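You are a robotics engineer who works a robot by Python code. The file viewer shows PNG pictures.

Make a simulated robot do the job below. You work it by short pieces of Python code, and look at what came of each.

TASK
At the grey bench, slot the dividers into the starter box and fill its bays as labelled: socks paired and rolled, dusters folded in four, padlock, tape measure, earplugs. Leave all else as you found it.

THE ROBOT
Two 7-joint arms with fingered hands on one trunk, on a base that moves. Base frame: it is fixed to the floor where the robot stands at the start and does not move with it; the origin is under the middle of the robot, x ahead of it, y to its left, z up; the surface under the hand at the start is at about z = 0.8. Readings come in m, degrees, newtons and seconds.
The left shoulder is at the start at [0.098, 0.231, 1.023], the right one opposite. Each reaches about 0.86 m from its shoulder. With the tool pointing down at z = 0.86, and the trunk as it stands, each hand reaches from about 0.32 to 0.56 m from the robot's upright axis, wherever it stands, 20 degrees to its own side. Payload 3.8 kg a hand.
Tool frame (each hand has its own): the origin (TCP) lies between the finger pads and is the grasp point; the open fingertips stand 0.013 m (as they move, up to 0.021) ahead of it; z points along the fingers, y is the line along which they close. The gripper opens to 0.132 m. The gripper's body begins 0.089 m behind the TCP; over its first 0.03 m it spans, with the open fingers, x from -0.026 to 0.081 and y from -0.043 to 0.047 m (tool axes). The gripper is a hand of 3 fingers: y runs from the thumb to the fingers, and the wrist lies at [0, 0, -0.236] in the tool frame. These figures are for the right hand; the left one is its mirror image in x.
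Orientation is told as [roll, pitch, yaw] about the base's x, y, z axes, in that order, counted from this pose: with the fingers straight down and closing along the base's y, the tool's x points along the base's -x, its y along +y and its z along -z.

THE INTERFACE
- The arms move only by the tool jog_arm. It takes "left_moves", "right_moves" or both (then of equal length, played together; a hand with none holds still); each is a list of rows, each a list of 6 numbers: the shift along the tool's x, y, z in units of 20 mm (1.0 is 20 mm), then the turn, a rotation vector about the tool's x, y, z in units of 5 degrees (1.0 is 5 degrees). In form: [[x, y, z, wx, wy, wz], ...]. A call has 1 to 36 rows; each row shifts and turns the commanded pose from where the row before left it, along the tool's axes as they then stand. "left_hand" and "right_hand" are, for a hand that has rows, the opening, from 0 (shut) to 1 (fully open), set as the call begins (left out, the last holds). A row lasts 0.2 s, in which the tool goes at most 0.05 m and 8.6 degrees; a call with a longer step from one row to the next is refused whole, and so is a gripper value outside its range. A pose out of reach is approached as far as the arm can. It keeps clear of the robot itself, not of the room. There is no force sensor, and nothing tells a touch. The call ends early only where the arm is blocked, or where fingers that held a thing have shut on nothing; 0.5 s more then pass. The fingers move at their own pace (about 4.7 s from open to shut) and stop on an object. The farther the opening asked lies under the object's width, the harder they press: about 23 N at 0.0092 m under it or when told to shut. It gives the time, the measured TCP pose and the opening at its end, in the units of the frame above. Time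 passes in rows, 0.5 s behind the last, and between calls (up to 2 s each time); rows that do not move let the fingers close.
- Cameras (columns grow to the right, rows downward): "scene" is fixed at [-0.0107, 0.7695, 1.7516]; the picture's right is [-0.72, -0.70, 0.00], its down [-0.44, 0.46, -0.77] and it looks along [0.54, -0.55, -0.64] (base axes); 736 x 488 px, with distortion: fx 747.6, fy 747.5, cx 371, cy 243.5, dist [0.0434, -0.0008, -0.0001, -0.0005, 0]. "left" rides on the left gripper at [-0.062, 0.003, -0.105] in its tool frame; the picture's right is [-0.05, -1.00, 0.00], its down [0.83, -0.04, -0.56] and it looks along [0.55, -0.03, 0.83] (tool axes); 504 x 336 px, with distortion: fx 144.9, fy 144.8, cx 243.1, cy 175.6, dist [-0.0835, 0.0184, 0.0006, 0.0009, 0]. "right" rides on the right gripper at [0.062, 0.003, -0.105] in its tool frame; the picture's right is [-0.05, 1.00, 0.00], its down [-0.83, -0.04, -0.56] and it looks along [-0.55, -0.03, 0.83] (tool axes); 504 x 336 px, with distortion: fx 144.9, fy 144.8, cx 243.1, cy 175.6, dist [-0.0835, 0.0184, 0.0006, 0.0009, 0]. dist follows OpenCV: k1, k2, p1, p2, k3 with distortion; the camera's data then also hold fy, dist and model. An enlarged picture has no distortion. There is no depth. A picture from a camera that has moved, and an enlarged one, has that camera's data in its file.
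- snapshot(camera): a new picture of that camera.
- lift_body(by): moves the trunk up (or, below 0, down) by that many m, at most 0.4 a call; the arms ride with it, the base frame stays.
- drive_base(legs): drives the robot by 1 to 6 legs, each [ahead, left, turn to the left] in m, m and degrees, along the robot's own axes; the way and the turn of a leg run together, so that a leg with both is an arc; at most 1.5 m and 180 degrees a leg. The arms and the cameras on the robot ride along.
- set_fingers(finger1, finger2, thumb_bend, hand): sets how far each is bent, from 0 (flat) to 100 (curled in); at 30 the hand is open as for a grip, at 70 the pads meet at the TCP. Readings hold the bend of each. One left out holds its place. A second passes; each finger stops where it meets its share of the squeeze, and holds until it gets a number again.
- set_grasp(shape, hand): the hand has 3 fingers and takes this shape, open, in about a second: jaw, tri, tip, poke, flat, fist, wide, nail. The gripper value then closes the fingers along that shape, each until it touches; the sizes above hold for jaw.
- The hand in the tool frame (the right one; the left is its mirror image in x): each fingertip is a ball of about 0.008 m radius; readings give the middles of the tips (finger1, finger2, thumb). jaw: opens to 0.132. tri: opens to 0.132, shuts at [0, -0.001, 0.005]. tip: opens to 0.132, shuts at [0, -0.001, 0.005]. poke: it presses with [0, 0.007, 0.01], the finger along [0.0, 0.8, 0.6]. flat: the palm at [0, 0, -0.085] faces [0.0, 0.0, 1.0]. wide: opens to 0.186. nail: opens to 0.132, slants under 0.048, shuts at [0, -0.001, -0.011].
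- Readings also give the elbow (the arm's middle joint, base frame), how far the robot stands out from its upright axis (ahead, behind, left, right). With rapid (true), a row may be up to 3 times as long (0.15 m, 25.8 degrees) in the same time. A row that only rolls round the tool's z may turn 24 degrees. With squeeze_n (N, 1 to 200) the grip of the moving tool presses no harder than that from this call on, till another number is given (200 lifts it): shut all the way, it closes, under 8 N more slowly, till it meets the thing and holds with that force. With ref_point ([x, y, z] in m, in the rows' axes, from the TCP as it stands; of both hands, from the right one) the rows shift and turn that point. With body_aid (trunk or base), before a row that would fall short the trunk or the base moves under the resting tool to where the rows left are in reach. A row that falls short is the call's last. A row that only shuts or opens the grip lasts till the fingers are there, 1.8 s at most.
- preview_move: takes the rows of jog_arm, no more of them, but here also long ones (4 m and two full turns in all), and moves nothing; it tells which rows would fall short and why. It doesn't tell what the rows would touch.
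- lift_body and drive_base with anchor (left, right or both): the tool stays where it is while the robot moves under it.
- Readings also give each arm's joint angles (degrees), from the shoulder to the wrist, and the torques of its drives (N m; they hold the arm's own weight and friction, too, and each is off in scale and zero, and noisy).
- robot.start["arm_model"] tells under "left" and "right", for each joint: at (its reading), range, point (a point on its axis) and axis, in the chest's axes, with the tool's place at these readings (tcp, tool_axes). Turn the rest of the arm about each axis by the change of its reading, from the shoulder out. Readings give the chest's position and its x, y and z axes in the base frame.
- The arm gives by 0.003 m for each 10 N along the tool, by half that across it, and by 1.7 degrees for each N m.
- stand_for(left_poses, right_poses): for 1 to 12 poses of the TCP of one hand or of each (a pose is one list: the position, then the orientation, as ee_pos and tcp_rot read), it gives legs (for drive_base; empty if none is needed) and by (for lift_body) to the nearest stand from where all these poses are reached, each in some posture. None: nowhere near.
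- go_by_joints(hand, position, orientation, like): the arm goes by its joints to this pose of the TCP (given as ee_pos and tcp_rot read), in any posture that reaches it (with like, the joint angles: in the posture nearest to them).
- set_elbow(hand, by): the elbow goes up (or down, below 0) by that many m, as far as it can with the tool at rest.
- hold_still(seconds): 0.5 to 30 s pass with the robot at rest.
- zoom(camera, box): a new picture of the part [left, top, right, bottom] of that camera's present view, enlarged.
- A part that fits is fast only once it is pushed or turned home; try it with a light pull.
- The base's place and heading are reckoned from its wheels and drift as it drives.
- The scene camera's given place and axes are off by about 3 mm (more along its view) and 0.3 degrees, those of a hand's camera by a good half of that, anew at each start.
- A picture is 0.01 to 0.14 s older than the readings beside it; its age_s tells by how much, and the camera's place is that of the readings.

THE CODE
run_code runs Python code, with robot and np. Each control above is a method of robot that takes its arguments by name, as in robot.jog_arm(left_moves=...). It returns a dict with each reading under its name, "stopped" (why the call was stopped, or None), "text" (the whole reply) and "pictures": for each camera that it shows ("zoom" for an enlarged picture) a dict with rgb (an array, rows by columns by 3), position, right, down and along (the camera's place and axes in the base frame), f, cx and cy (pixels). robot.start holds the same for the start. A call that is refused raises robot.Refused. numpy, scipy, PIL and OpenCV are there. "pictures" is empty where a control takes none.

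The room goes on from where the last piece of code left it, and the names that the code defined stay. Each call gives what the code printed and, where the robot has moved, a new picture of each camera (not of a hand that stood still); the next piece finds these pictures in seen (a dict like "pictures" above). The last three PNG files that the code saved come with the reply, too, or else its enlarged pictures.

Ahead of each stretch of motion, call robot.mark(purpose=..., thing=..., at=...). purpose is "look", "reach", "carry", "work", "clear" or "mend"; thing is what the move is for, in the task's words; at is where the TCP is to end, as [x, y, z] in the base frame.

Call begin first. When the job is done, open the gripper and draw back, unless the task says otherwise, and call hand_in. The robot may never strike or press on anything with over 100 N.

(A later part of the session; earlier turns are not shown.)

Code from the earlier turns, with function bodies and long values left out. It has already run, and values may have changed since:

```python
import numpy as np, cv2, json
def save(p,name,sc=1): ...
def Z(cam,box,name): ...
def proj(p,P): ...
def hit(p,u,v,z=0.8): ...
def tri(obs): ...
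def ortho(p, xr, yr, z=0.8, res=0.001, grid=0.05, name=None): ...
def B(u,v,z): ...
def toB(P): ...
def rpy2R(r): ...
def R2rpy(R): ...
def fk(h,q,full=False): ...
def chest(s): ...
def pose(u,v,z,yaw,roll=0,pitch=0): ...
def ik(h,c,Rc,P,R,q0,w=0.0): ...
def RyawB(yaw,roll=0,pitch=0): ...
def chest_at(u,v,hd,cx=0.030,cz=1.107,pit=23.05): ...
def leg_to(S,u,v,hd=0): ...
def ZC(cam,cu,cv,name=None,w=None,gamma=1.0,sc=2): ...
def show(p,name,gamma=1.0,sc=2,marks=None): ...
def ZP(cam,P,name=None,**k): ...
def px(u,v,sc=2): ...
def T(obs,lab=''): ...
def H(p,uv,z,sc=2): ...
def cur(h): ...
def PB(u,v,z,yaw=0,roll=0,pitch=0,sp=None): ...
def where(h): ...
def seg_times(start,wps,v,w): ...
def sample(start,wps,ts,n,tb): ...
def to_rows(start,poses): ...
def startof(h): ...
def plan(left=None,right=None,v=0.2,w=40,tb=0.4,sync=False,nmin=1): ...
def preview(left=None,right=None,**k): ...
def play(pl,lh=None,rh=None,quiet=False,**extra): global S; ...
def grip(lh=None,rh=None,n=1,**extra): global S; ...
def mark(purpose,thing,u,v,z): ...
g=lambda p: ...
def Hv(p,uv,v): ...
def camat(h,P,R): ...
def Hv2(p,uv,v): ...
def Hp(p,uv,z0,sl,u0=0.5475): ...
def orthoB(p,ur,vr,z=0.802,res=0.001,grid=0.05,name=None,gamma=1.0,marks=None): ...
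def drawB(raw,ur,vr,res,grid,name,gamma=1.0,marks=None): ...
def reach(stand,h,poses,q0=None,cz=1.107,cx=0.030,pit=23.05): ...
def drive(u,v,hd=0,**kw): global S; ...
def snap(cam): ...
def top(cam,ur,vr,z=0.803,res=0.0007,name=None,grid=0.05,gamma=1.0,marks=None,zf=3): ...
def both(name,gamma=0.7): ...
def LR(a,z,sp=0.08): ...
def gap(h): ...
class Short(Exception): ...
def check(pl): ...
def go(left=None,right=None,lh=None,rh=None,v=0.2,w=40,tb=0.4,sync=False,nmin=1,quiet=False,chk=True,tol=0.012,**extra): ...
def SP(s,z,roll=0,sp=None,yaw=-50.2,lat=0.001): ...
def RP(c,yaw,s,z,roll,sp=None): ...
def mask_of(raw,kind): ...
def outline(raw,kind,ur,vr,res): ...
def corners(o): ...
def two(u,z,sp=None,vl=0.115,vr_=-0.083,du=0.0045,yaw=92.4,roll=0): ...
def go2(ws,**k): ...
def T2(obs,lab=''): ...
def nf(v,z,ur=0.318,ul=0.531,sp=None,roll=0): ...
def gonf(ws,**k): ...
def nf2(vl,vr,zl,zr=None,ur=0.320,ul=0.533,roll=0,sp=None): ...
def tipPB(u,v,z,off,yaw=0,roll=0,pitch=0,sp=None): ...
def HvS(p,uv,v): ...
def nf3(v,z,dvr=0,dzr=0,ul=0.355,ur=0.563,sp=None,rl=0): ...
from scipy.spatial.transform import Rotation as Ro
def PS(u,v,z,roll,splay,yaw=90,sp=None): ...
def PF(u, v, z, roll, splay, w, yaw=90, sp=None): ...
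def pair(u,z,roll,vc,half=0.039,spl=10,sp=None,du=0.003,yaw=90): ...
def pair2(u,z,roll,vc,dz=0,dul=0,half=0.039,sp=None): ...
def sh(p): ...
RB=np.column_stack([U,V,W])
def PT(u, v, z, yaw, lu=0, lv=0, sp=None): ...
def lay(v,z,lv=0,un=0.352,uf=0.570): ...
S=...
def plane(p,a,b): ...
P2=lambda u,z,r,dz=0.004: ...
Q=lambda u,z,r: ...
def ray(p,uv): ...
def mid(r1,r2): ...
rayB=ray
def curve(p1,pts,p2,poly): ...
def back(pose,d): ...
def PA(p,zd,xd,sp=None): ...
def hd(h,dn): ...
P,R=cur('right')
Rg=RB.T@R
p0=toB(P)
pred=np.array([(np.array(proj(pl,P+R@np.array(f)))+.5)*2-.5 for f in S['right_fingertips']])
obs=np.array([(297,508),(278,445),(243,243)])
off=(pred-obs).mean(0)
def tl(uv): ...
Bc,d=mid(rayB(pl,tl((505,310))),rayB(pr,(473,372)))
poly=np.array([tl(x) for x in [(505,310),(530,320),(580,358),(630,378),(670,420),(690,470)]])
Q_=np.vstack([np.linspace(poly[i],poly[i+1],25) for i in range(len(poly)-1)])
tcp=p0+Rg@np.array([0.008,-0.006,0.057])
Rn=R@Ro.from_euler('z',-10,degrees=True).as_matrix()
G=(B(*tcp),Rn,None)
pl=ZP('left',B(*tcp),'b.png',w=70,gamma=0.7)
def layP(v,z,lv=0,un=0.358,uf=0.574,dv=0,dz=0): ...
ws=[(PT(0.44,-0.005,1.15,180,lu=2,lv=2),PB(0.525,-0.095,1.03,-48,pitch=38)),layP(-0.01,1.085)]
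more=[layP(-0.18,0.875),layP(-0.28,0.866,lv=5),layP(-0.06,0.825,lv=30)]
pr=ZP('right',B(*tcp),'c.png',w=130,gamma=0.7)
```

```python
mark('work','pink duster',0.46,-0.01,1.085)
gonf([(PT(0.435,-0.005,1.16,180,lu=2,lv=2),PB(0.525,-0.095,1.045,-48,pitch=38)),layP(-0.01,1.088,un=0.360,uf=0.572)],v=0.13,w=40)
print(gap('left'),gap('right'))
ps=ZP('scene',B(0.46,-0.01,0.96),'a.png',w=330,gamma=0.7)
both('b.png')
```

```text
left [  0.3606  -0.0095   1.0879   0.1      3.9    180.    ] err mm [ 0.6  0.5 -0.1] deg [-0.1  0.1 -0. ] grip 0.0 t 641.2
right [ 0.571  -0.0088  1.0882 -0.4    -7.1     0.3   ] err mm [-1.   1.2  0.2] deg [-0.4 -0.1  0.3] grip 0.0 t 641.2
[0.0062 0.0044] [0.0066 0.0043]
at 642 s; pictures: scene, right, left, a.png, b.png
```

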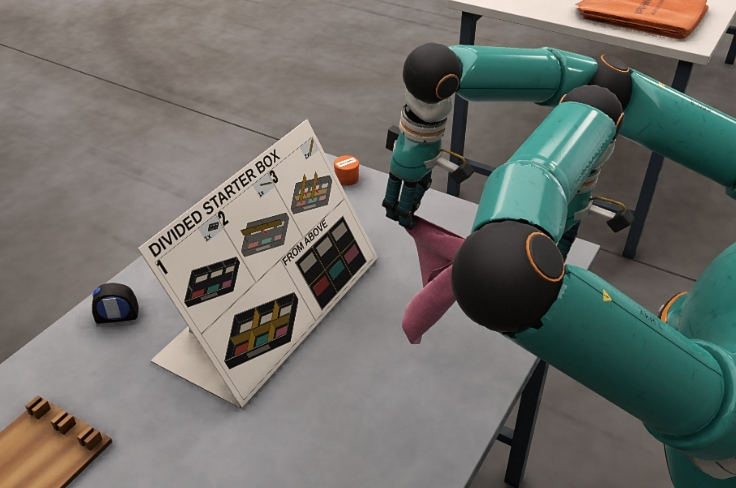

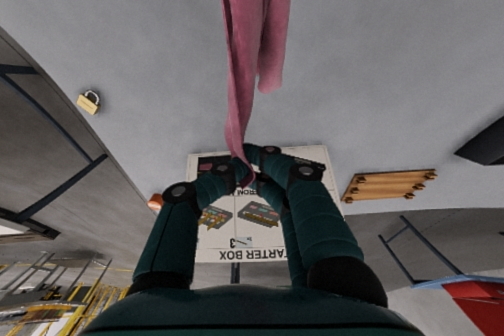

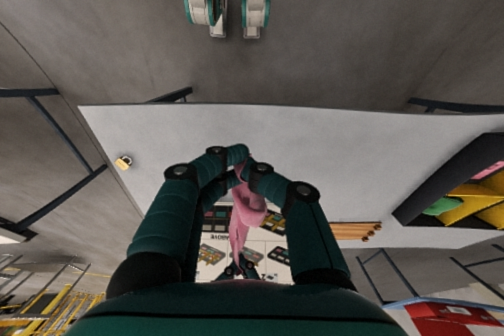

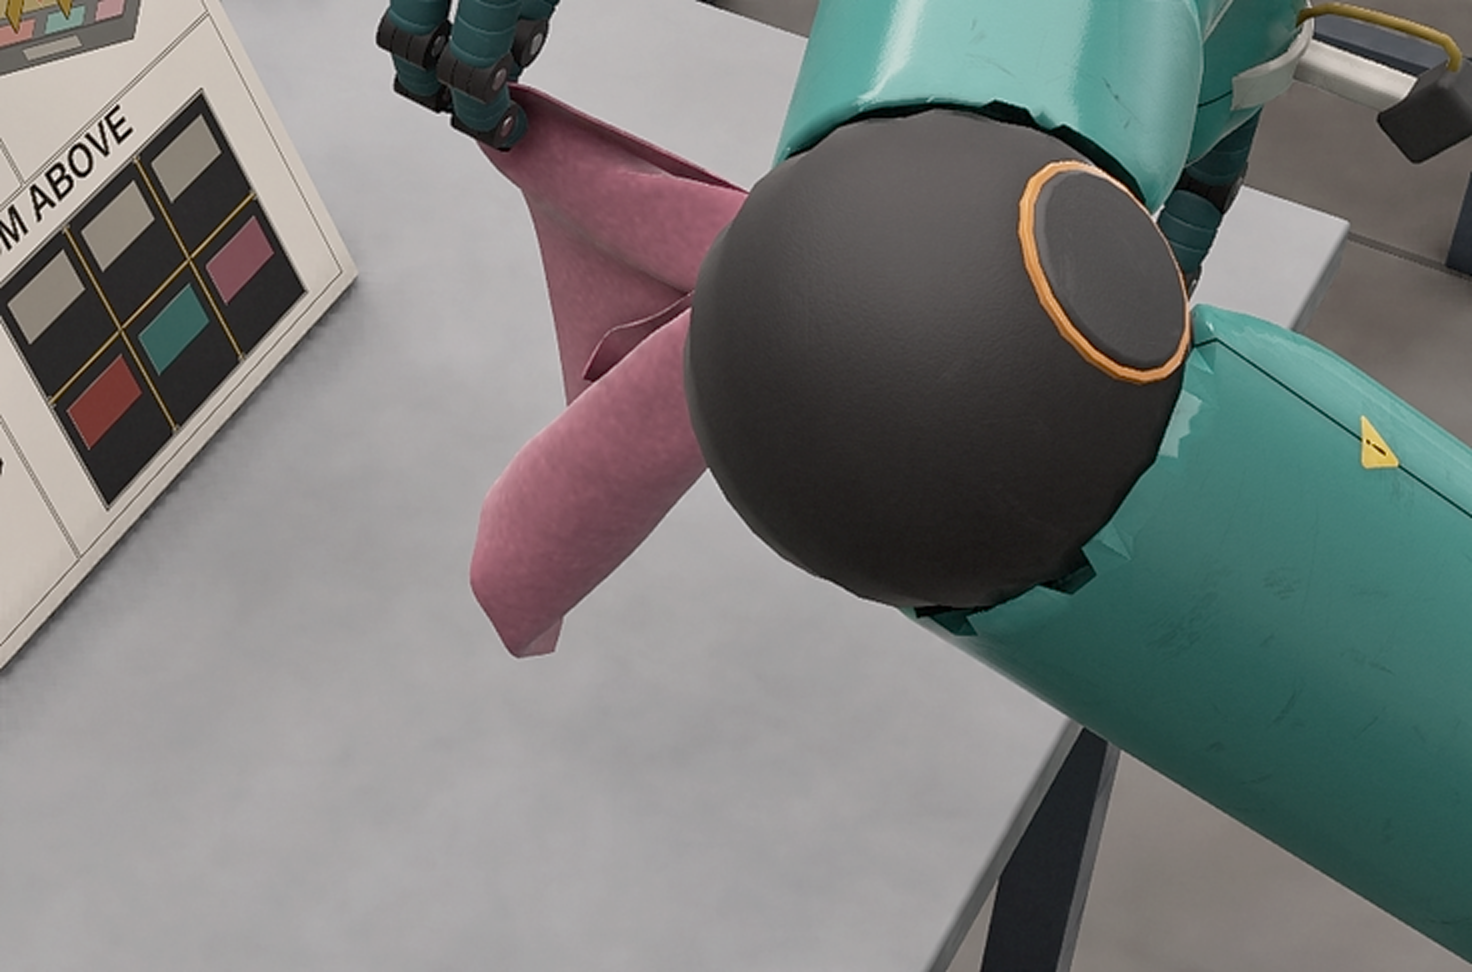

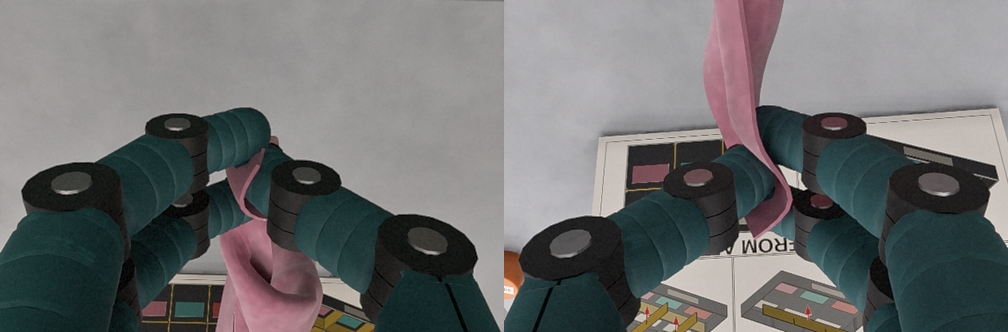

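```python
pl=ZP('left',B(0.45,-0.0,1.03),'a.png',w=130,gamma=0.8)
pr=ZC('right',250,80,'b.png',w=240,gamma=0.8)
ps=ZP('scene',B(0.52,0.0,1.0),'c.png',w=170,gamma=0.7)
```

```text
at 643 s; pictures: a.png, b.png, c.png
```

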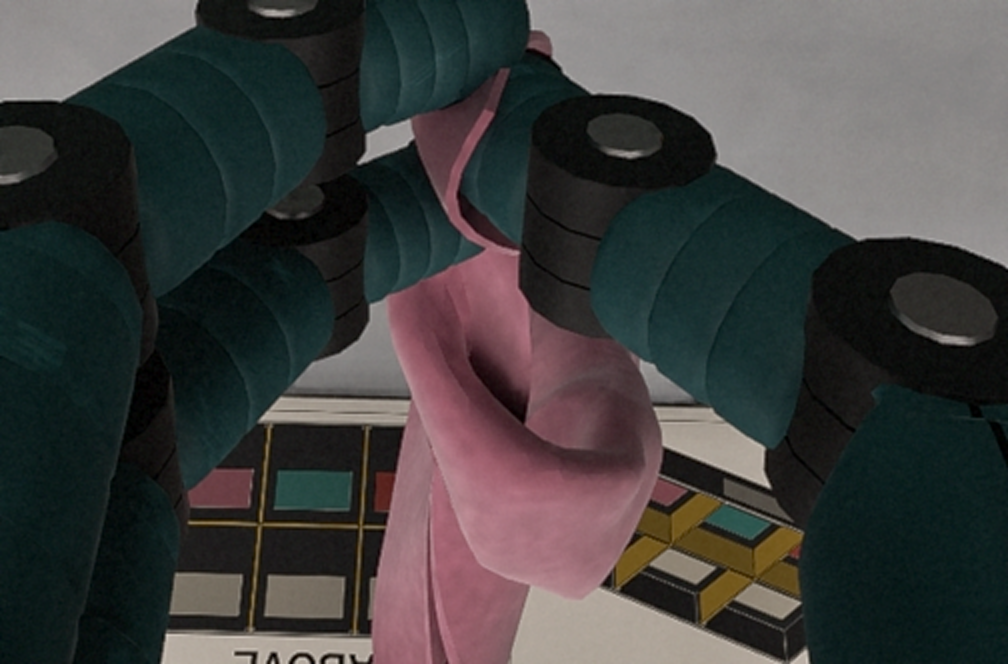

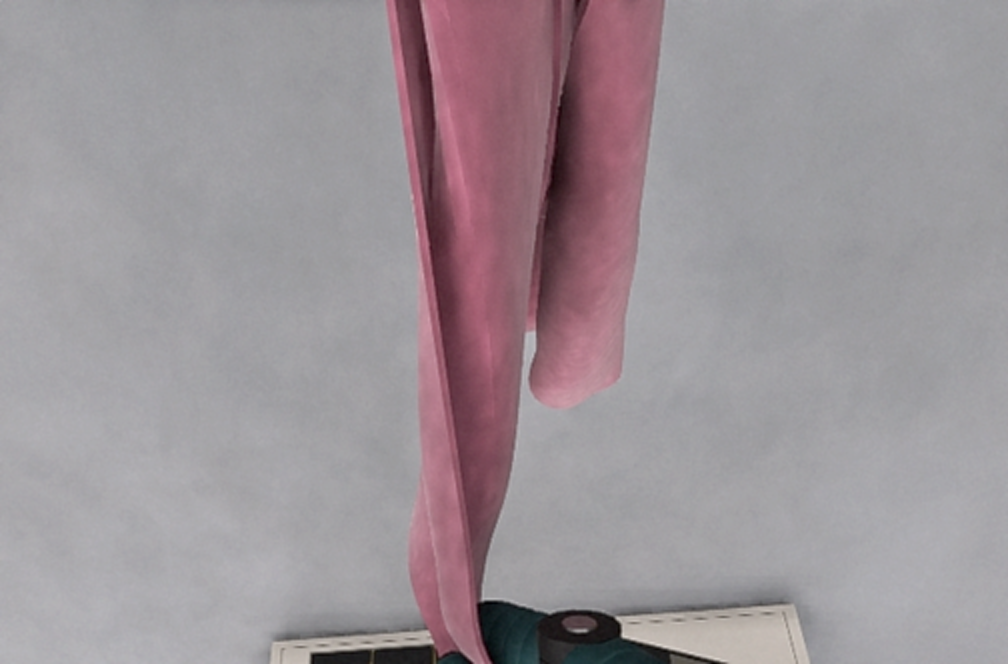

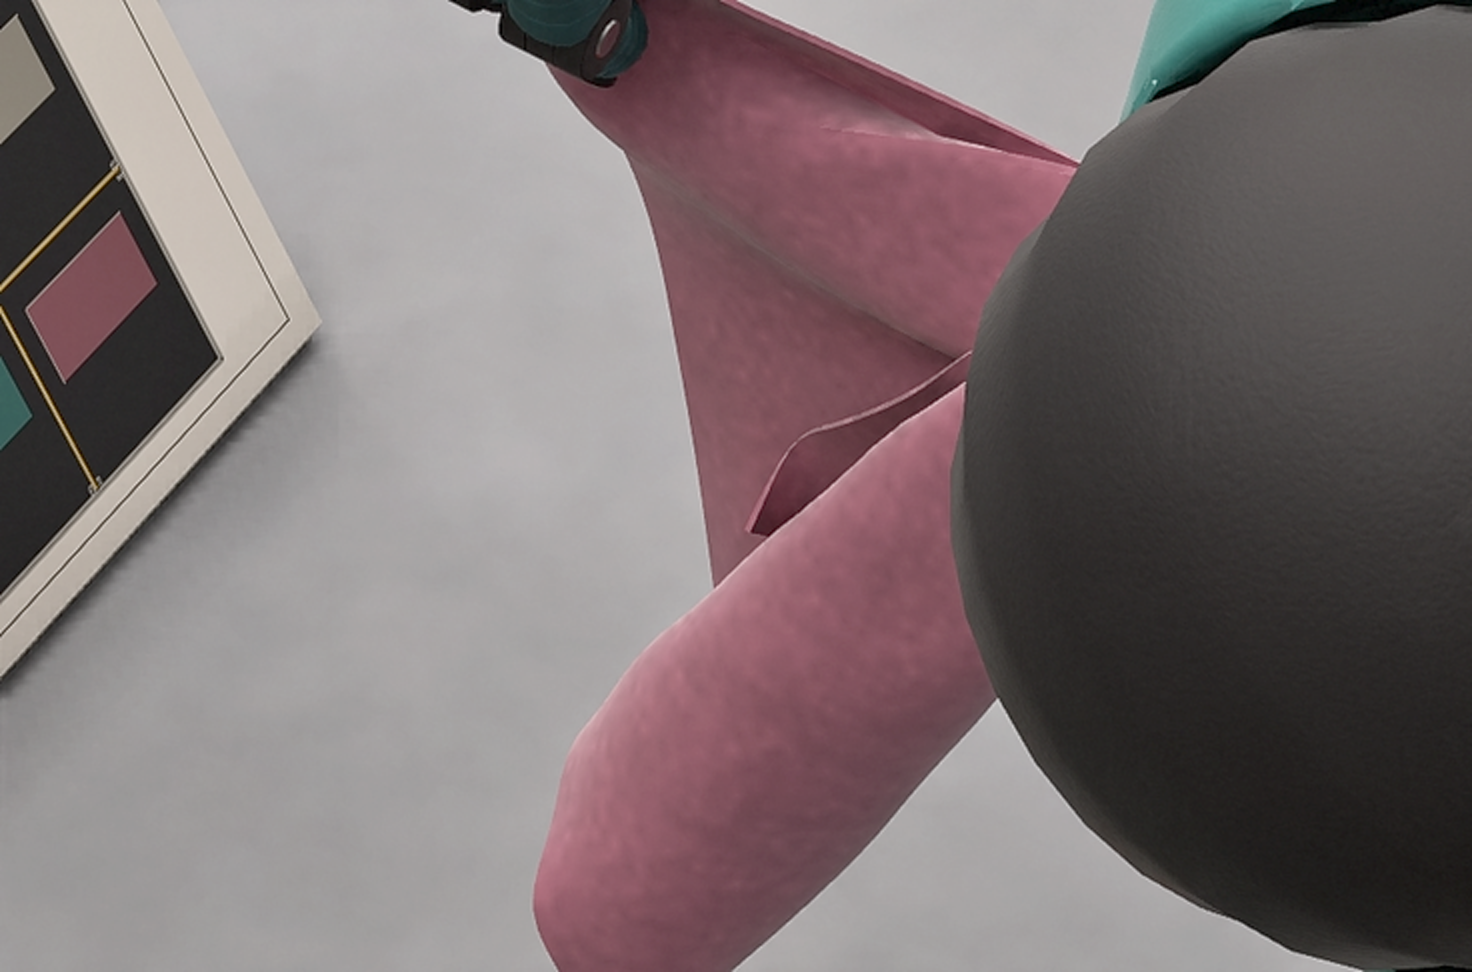

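```python
pss=sh(ps)
print('D',mid(rayB(pss,(750,530)),rayB(pr,(532,330))))
for q in [(535,900),(560,970),(580,740)]:
    print(q,[ (np.round(m[0],3),round(m[1],3)) for m in (mid(rayB(pss,q),rayB(pr,(575,405))),mid(rayB(pss,q),rayB(pl,(585,597))),mid(rayB(pss,q),rayB(pl,(470,570))))])
print('tip',mid(rayB(pr,(575,405)),rayB(pl,(585,597))),mid(rayB(pr,(620,380)),rayB(pl,(585,597))))
L=snap('left'); show(L,'a.png',0.7)
z=ZC('right',255,40,'b.png',w=120,gamma=0.8)
z=ZC('left',245,225,'c.png',w=130,gamma=0.7)
print(S['left_joint angles'],S['right_joint angles'])
```

```text
D (array([0.5173, 0.0121, 0.9919]), np.float64(0.010234271390973784))
(535, 900) [(array([0.549, 0.037, 0.907]), np.float64(0.001)), (array([0.551, 0.054, 0.982]), np.float64(0.086)), (array([0.564, 0.026, 0.959]), np.float64(0.099))]
(560, 970) [(array([0.547, 0.038, 0.893]), np.float64(0.008)), (array([0.544, 0.057, 0.98 ]), np.float64(0.099)), (array([0.557, 0.03 , 0.958]), np.float64(0.112))]
(580, 740) [(array([0.543, 0.032, 0.945]), np.float64(0.003)), (array([0.545, 0.045, 0.997]), np.float64(0.061)), (array([0.559, 0.017, 0.975]), np.float64(0.072))]
tip (array([0.5226, 0.0201, 1.0424]), np.float64(0.006942814335751739)) (array([0.5176, 0.0242, 1.0461]), np.float64(0.0027805477370790987))
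[150.5, 64.3, -86.0, 122.9, 126.9, -85.2, -2.4] [132.1, 22.4, -67.2, 56.3, 95.0, -104.0, -25.7]
at 643 s; pictures: a.png, b.png, c.png
```

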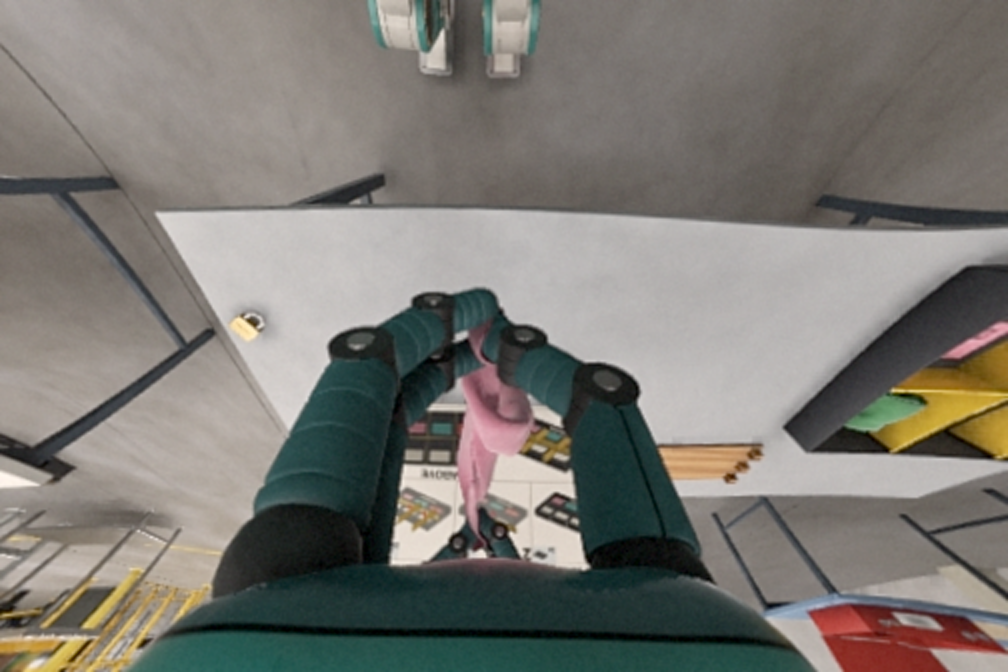

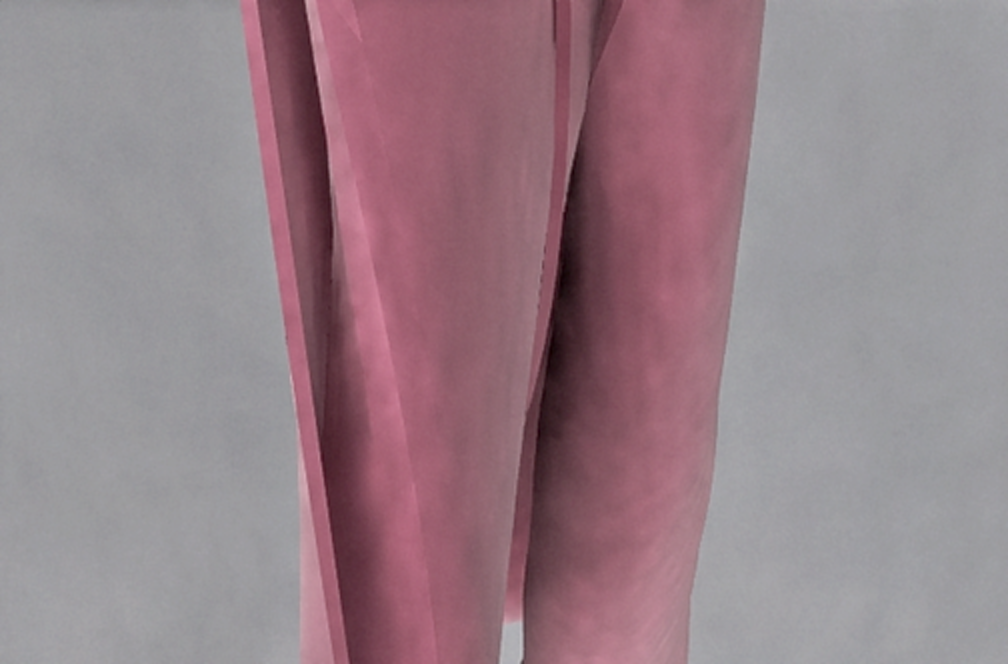

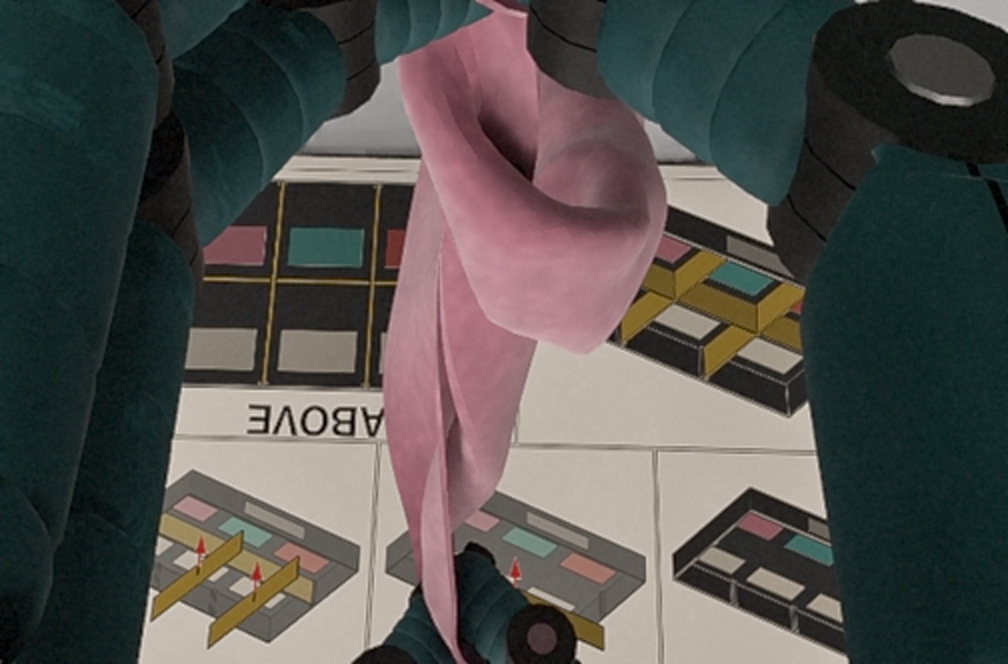

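```python
def layQ(v,z,lv=0,un=0.360,uf=0.574,dy=0,dyl=0,dv=0,dz=0,lun=0): return PT(uf,v+dv,z,360+dyl,lu=4,lv=lv),PT(un,v,z+dz,-180+dy,lu=lun,lv=lv)
st=(0.0255,-0.089,0)
for v0,sg in((-0.03,-1),(-0.10,-1),(-0.22,1),(-0.12,1)):
    ws=[layQ(v0,1.085,dy=15),layQ(v0+sg*0.17,0.875,dy=15),layQ(v0+sg*0.26,0.866,dy=15),layQ(v0+sg*0.05,0.825,lv=-sg*30,dy=15)]
    l=reach(st,'left',[w[0] for w in ws],q0=[150,39,-109,71,128,-81,143]); r=reach(st,'right',[w[1] for w in ws],q0=[134,43,-66,107,119,-98,165])
    print(v0,sg)
    for a,b in zip(l,r): print('  ',a,b)
```

```text
-0.03 -1
   (0, 0, [150, 45, -110, 75, 129, -83, 141]) (0, 0, [146, 38, -79, 102, 125, -88, 170])
   (0, 0, [133, 13, -112, 58, 124, -67, 151]) (0, 0, [144, 57, -120, 136, 100, -52, 170])
   (5, 1, [124, -13, -99, 11, 114, -82, 139]) (0, 0, [144, 75, -129, 141, 94, -55, 158])
   (89, 13, [105, 9, 6, 4, 38, -87, 96]) (0, 0, [144, 7, -118, 97, 124, -71, 170])
-0.1 -1
   (0, 0, [149, 34, -108, 65, 131, -85, 143]) (0, 0, [141, 50, -75, 113, 125, -91, 170])
   (0, 0, [129, -5, -111, 27, 128, -77, 144]) (0, 0, [115, 78, -91, 141, 93, -74, 162])
   (36, 5, [126, -17, -96, 11, 111, -78, 143]) (0, 0, [111, 96, -94, 142, 91, -72, 143])
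   (77, 11, [107, 2, 5, 4, 37, -82, 103]) (0, 0, [149, 13, -126, 111, 123, -61, 170])
-0.22 1
   (0, 0, [146, 7, -105, 27, 132, -96, 138]) (0, 0, [129, 70, -62, 124, 125, -100, 164])
   (0, 0, [133, 39, -114, 85, 115, -61, 153]) (0, 0, [152, 27, -118, 116, 121, -43, 170])
   (0, 0, [132, 51, -118, 93, 112, -58, 148]) (0, 0, [149, 14, -112, 99, 126, -49, 169])
   (9, 1, [117, -15, -96, 11, 86, -99, 140]) (0, 0, [126, 71, -124, 138, 75, -23, 168])
-0.12 1
   (0, 0, [149, 30, -107, 61, 131, -86, 144]) (0, 0, [139, 53, -72, 115, 124, -93, 170])
   (0, 0, [133, 53, -118, 94, 112, -59, 147]) (0, 0, [148, 14, -109, 97, 124, -53, 170])
   (0, 0, [131, 65, -121, 97, 110, -58, 138]) (0, 0, [145, -1, -105, 74, 128, -61, 165])
   (0, 0, [126, 11, -117, 57, 109, -86, 156]) (0, 0, [77, 49, -61, 132, 68, -70, 170])
at 643 s; pictures: none, as the robot has not moved
```

```python
def pv(ws,**k):
    # coarse preview: rows of up to 25 deg / 0.1 m
    pl=plan([w[0] for w in ws],[w[1] for w in ws],v=0.45,w=110,tb=0.05,sync=True)
    n=len(pl['left']); kw={h+'_moves':to_rows(startof(h),pl[h]) for h in pl}
    r=robot.preview_move(**kw); print(n,'\n'.join(x for x in r['text'].split('\n') if 'fingertips' not in x))
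def unw(v0,dy):
    return [(PT(0.44,-0.005,1.155,215,lu=2,lv=2),PB(0.53,-0.10,1.05,-50,pitch=32)),
            (PT(0.505,-0.03,1.165,270,lu=4,lv=4),PB(0.49,-0.14,1.02,-95,pitch=42)),
            (PT(0.55,v0+0.03,1.14,318,lu=5,lv=3),PB(0.42,v0-0.07,1.05,-130,pitch=18)),
            layQ(v0,1.088,dy=dy)]
for v0,dy in((-0.10,15),(-0.10,25),(-0.14,25),(-0.10,35)):
    print(v0,dy)
    pv(unw(v0,dy)+[layQ(v0+0.168,0.875,dy=dy),layQ(v0+0.27,0.866,dy=dy,lv=-8),layQ(v0+0.06,0.825,lv=-25,dy=dy)])
```

```text
-0.1 15
17 every row is in reach
-0.1 25
17 every row is in reach
-0.14 25
17 every row is in reach
-0.1 35
17 every row is in reach
at 643 s; pictures: scene
```

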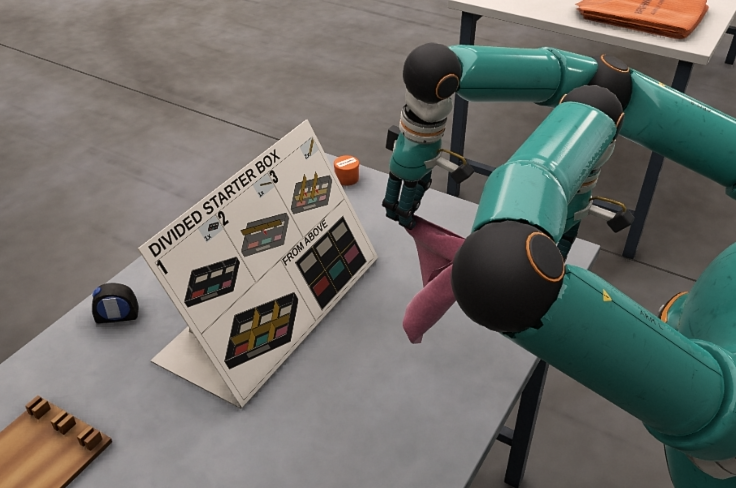

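```python
def unw(v0,dy):
    return [(PT(0.44,-0.005,1.165,215,lu=2,lv=2),PB(0.52,-0.075,1.035,-50,pitch=38)),
            (PT(0.50,-0.03,1.18,270,lu=4,lv=4),PB(0.485,-0.095,1.015,-95,pitch=52)),
            (PT(0.545,v0+0.035,1.15,318,lu=5,lv=3),PB(0.43,v0-0.04,1.045,-130,pitch=22)),
            layQ(v0,1.09,dy=dy,uf=0.572)]
v0=-0.09
for dy in(0,8,15):
    pv(unw(v0,dy)+[layQ(v0+0.168,0.875,dy=dy),layQ(v0+0.27,0.866,dy=dy,lv=-8),layQ(v0+0.06,0.825,lv=-25,dy=dy)])
mark('mend','pink duster',0.46,v0,1.09)
gonf(unw(v0,15),v=0.14,w=40)
print(gap('left'),gap('right'),S['left_joint angles'],S['right_joint angles'])
ps=ZP('scene',B(0.46,v0,0.96),'a.png',w=330,gamma=0.7)
both('b.png')
```

```text
17 every row is in reach
17 every row is in reach
17 every row is in reach
left [ 0.5717 -0.0896  1.0902 -0.     -4.     -0.    ] err mm [-0.3  0.4  0.2] deg [-0.  0.  0.] grip 0.0 t 649.5
right [   0.3601   -0.09      1.0904    0.       -0.1    -164.9   ] err mm [0.1 0.  0.4] deg [-0.   0.1  0.1] grip 0.0 t 649.5
[0.0062 0.0022] [0.0081 0.0036] [151.6, 35.0, -111.0, 67.1, 133.6, -83.4, 142.0] [140.7, 48.2, -73.1, 110.9, 124.3, -92.4, 171.2]
at 650 s; pictures: scene, right, left, a.png, b.png
```

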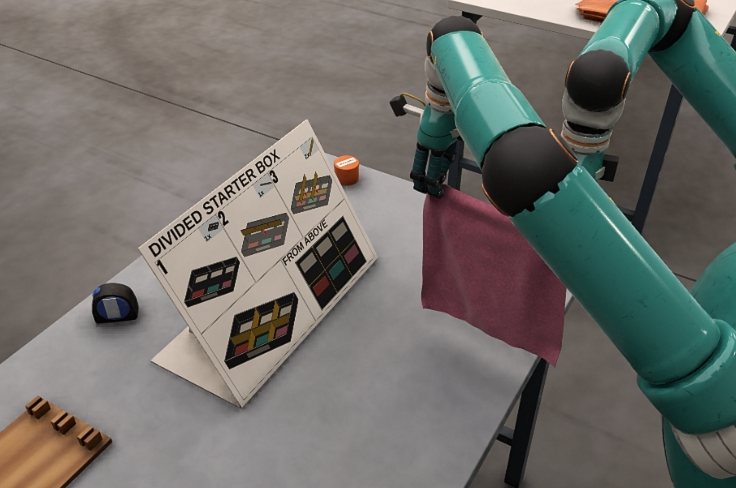

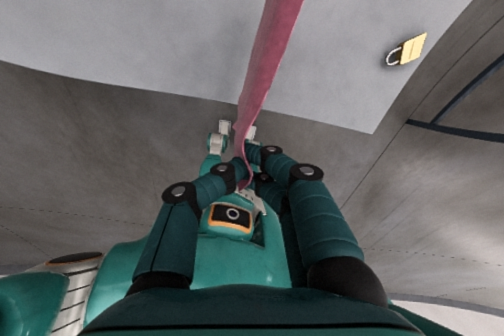

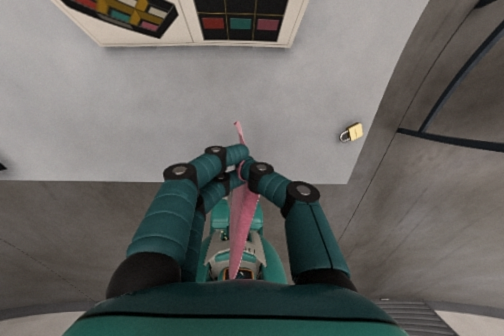

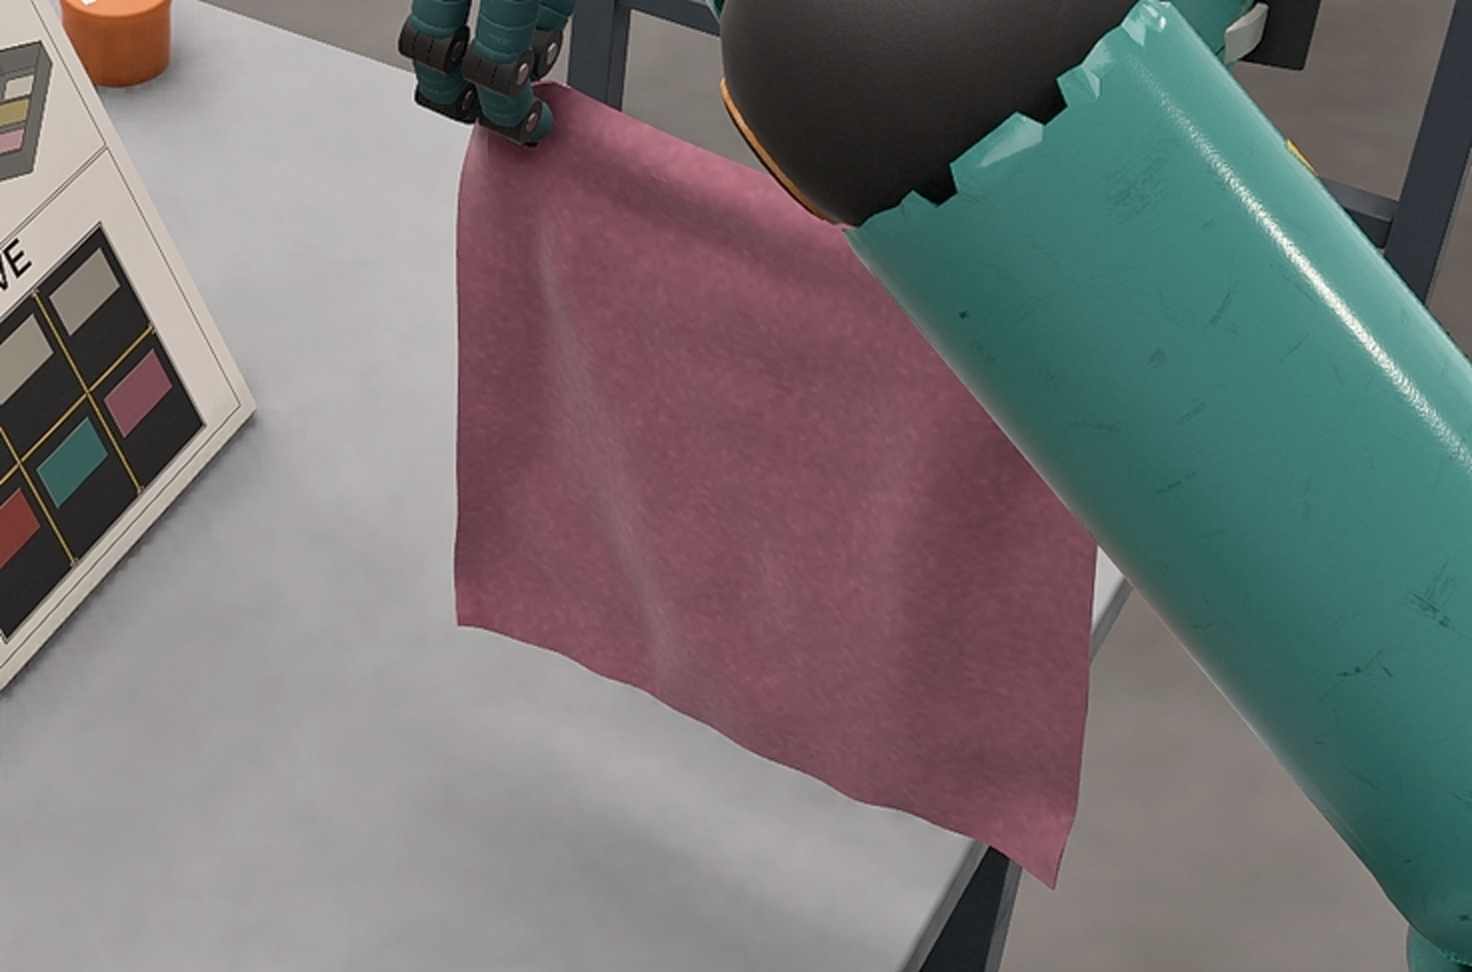

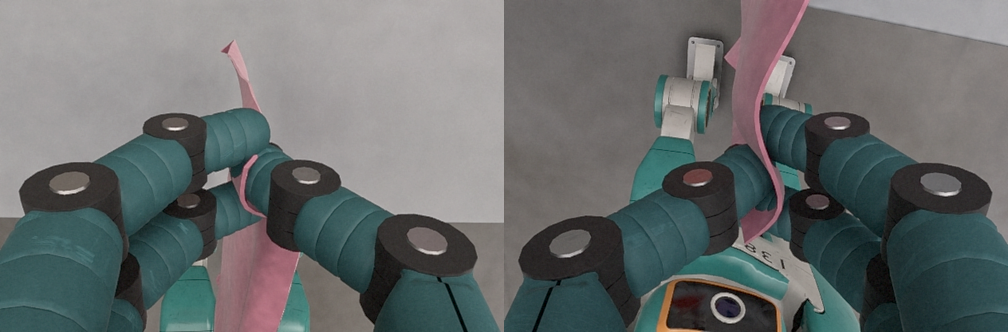

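```python
pss=sh(ps); L=snap('left'); Rr=snap('right')
zl=ZP('left',B(0.58,-0.08,0.85),'a.png',w=84,gamma=0.7); zr=ZP('right',B(0.335,-0.08,0.85),'b.png',w=84,gamma=0.7)
print(mid(rayB(pss,(458,625)),rayB(L,(468,250))),mid(rayB(pss,(1054,888)),rayB(Rr,(467,256))))
print(H(L,(100,363),0.8),H(L,(650,367),0.8),H(Rr,(200,172),0.8),H(Rr,(650,246),0.8),H(pss,(960,870),0.8))
for dy in (15,25):
    ws=[layQ(v0+0.02,1.04,dy=dy),layQ(v0+0.168,0.875,dy=dy),layQ(v0+0.26,0.866,dy=dy,lv=-8),layQ(v0+0.06,0.825,lv=-28,dy=dy)]
    preview(left=[w[0] for w in ws],right=[w[1] for w in ws],sync=True)
```

```text
(array([ 0.5644, -0.0675,  0.8512]), np.float64(0.0038981283690753487)) (array([ 0.3224, -0.0712,  0.8402]), np.float64(0.006335354773448065))
[0.3427 0.5926 0.8   ] [ 0.3821 -0.3746  0.8   ] [0.3484 0.2733 0.8   ] [ 0.3768 -0.3109  0.8   ] [ 0.3655 -0.0961  0.8   ]
17 every row is in reach
left fingertips at the last pose, as now bent (base frame): [[0.576, 0.105, 0.824], [0.553, 0.098, 0.82], [0.566, 0.097, 0.821]]
right fingertips at the last pose, as now bent (base frame): [[0.37, 0.054, 0.818], [0.347, 0.047, 0.819], [0.356, 0.054, 0.824]]
17 every row is in reach
left fingertips at the last pose, as now bent (base frame): [[0.576, 0.105, 0.824], [0.553, 0.098, 0.82], [0.566, 0.097, 0.821]]
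right fingertips at the last pose, as now bent (base frame): [[0.37, 0.057, 0.819], [0.348, 0.046, 0.818], [0.356, 0.054, 0.823]]
at 651 s; pictures: scene, a.png, b.png
```

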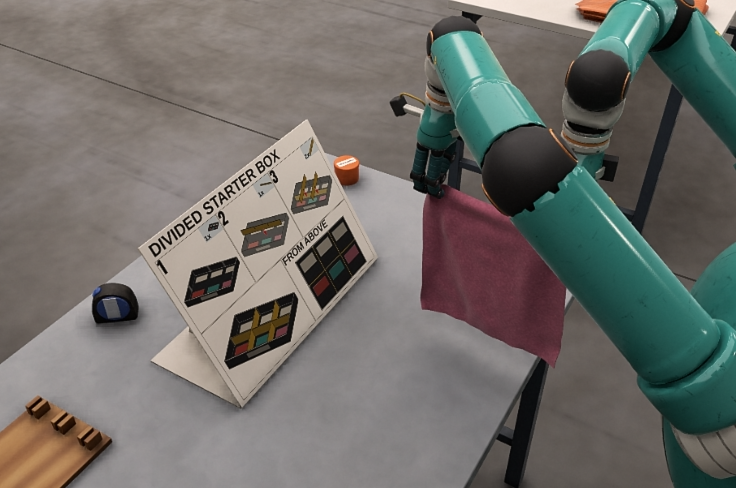

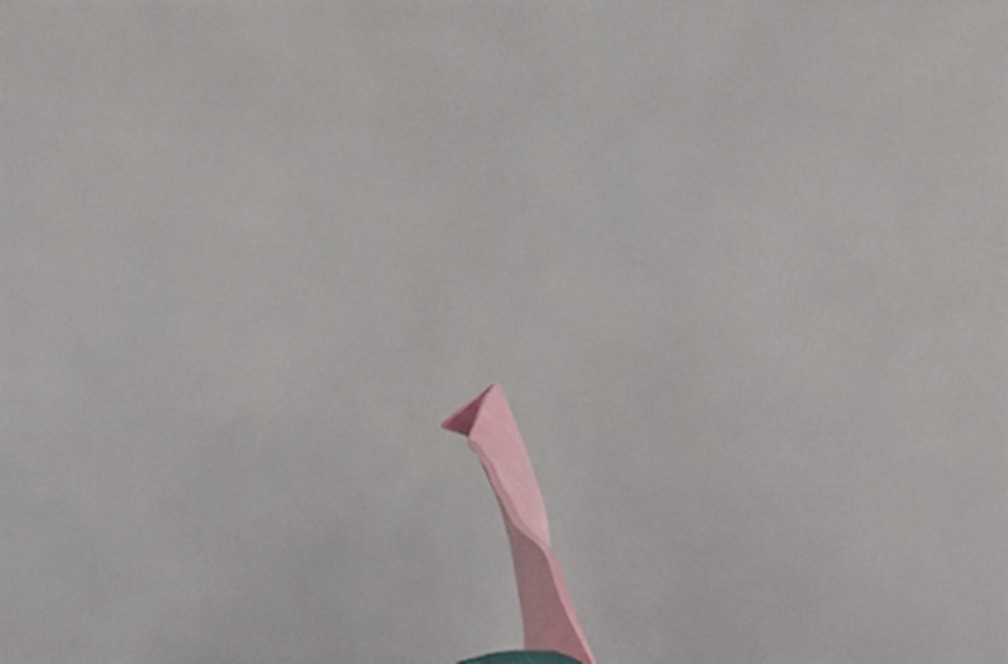

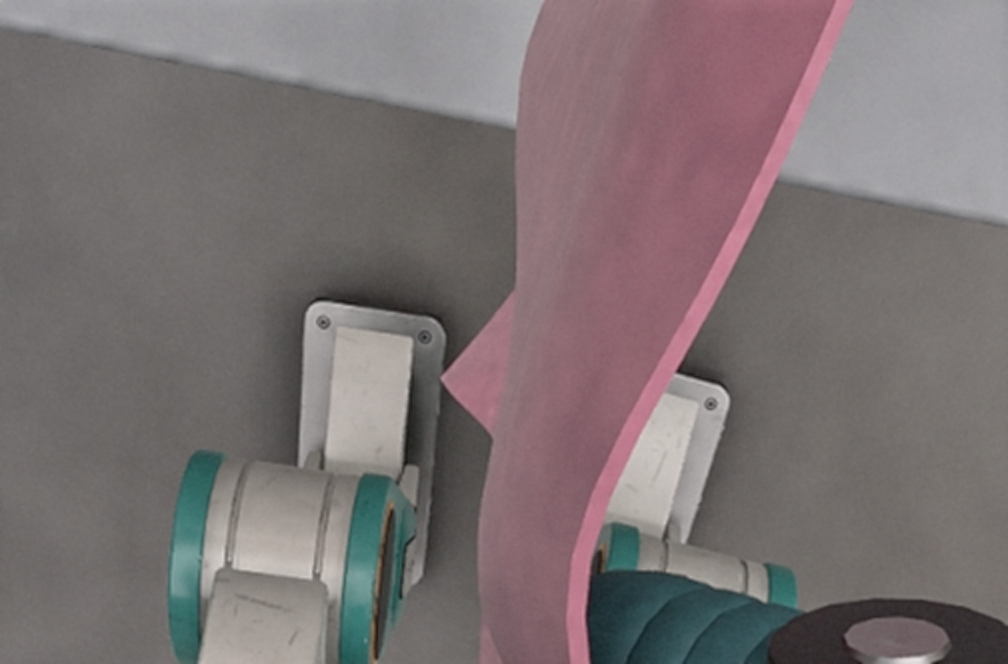

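```python
mark('work','pink duster',0.465,v0+0.235,0.873)
def LQ(dv_,z,un,lead=0.0,dzf=0.0,lv=0,sp_=0.214): return PT(un+sp_,v0+dv_+lead,z+dzf,360,lu=6,lv=lv),PT(un,v0+dv_,z,-160,lv=lv)
gonf([LQ(0.005,1.05,0.366,0.004,0.01),LQ(0.045,1.032,0.366,0.008,0.009),LQ(0.095,1.0,0.364,0.012,0.007),LQ(0.205,0.897,0.358,0.018,0.002),LQ(0.228,0.873,0.356,0.02,0)],v=0.12)
print(S['right_joint angles'])
a=top('left',(0.28,0.64),(-0.12,0.22),z=0.803,res=0.0004,name='a.png',gamma=0.7)
b=top('right',(0.28,0.64),(-0.12,0.22),z=0.803,res=0.0004,name='b.png',gamma=0.7)
```

```text
left [ 0.5692  0.1578  0.8727 -0.     -5.5    -0.    ] err mm [-0.8 -0.2 -0.3] deg [-0.   0.5  0. ] grip 0.0 t 655.0
right [   0.3559    0.138     0.8724    0.2       0.2    -160.2   ] err mm [-0.1  0.  -0.6] deg [-0.1 -0.3 -0.2] grip 0.0 t 655.0
[129.9, 1.7, -87.3, 76.2, 104.3, -76.5, 169.9]
at 655 s; pictures: scene, right, left, a.png, b.png
```

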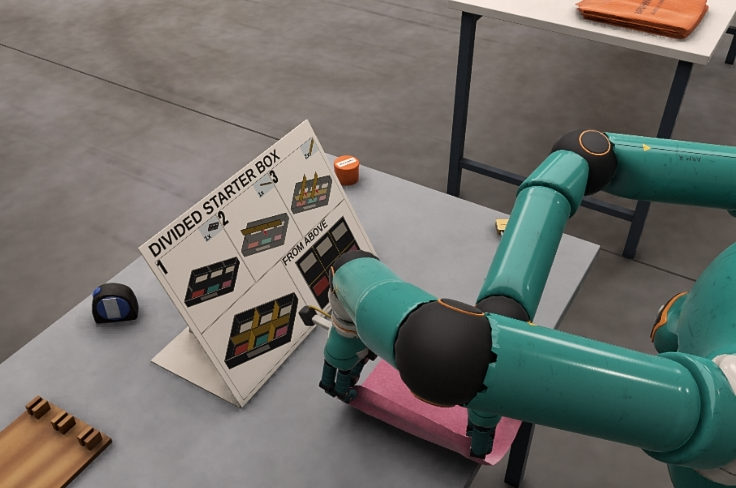

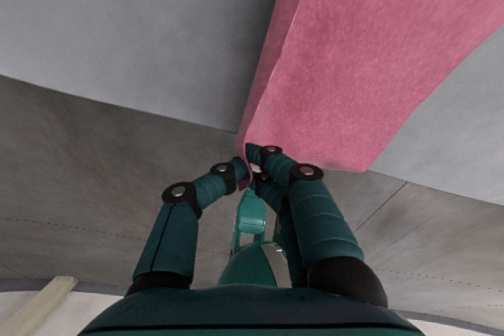

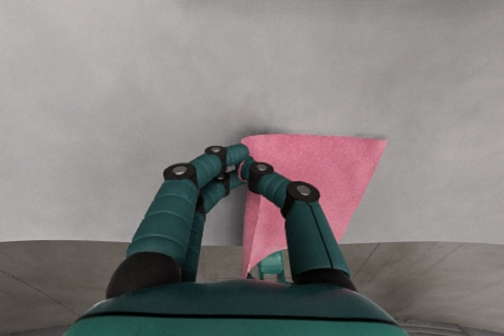

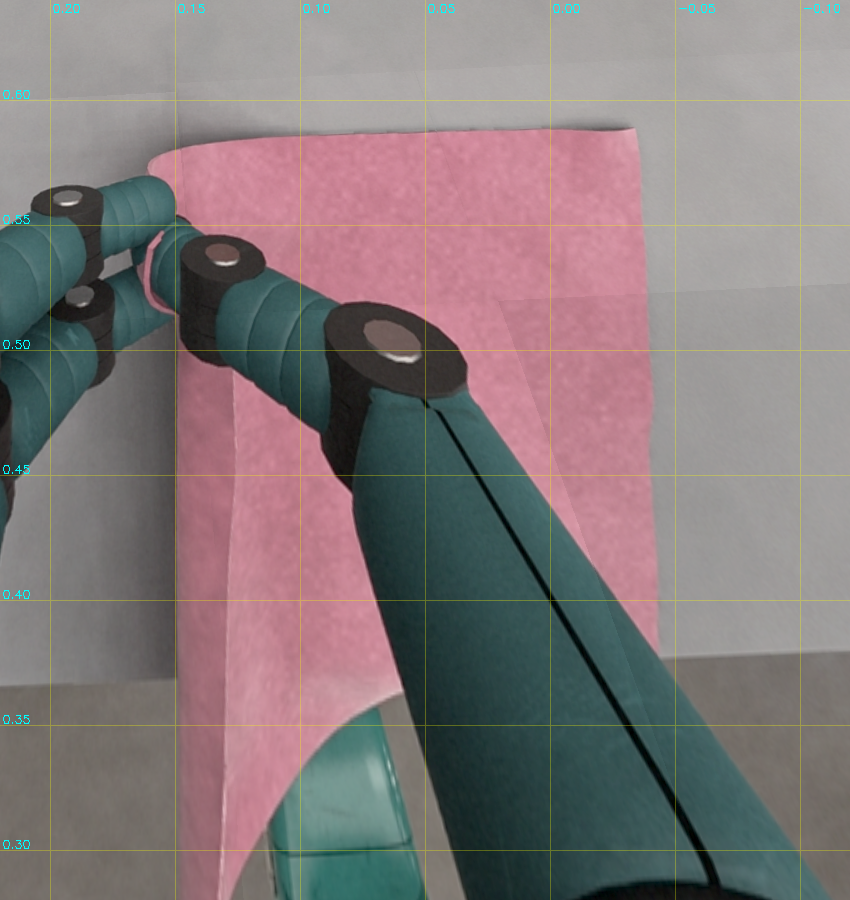

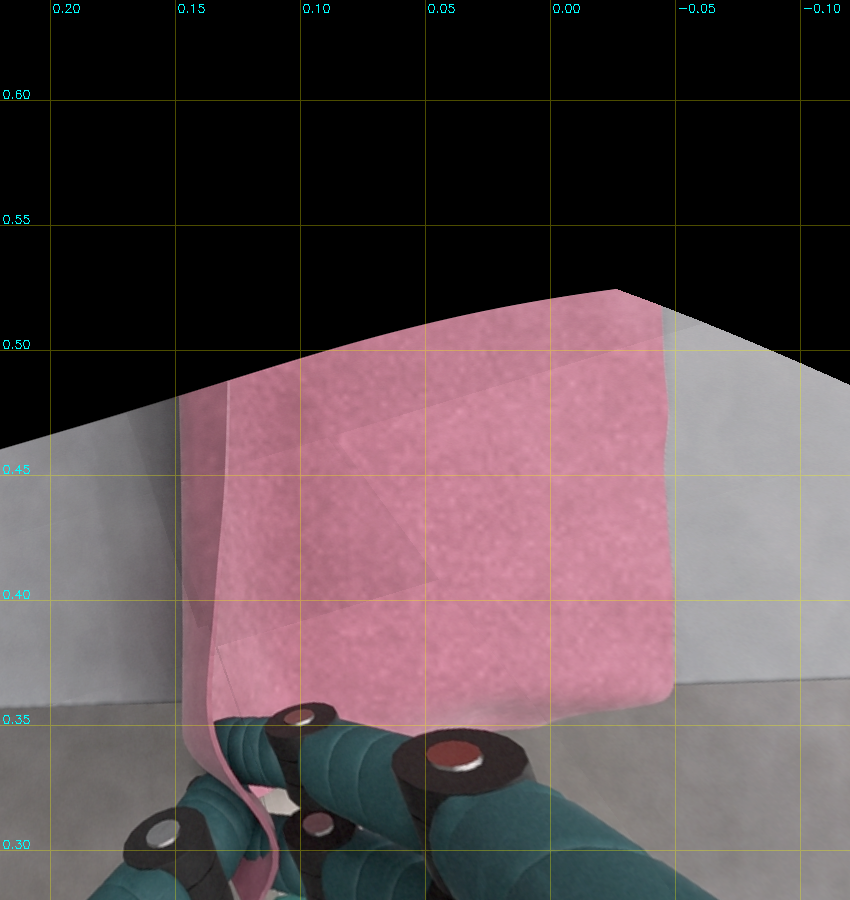

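```python
gonf([(PT(0.589,0.19,0.868,360,lu=6,lv=-8),PT(0.375,0.16,0.868,-160,lv=-8))],v=0.06,w=15)
a=top('left',(0.28,0.64),(-0.10,0.24),z=0.803,res=0.0004,name='a.png',gamma=0.7)
b=top('right',(0.28,0.64),(-0.10,0.24),z=0.803,res=0.0004,name='b.png',gamma=0.7)
```

```text
left [ 0.5885  0.1902  0.8684  7.9    -5.9    -0.1   ] err mm [-0.5  0.2  0.4] deg [-0.1  0.1 -0.1] grip 0.0 t 656.5
right [   0.3753    0.1599    0.8682   -7.4       2.6    -160.2   ] err mm [ 0.3 -0.1  0.2] deg [-0.2  0.1 -0. ] grip 0.0 t 656.5
at 657 s; pictures: scene, right, left, a.png, b.png
```

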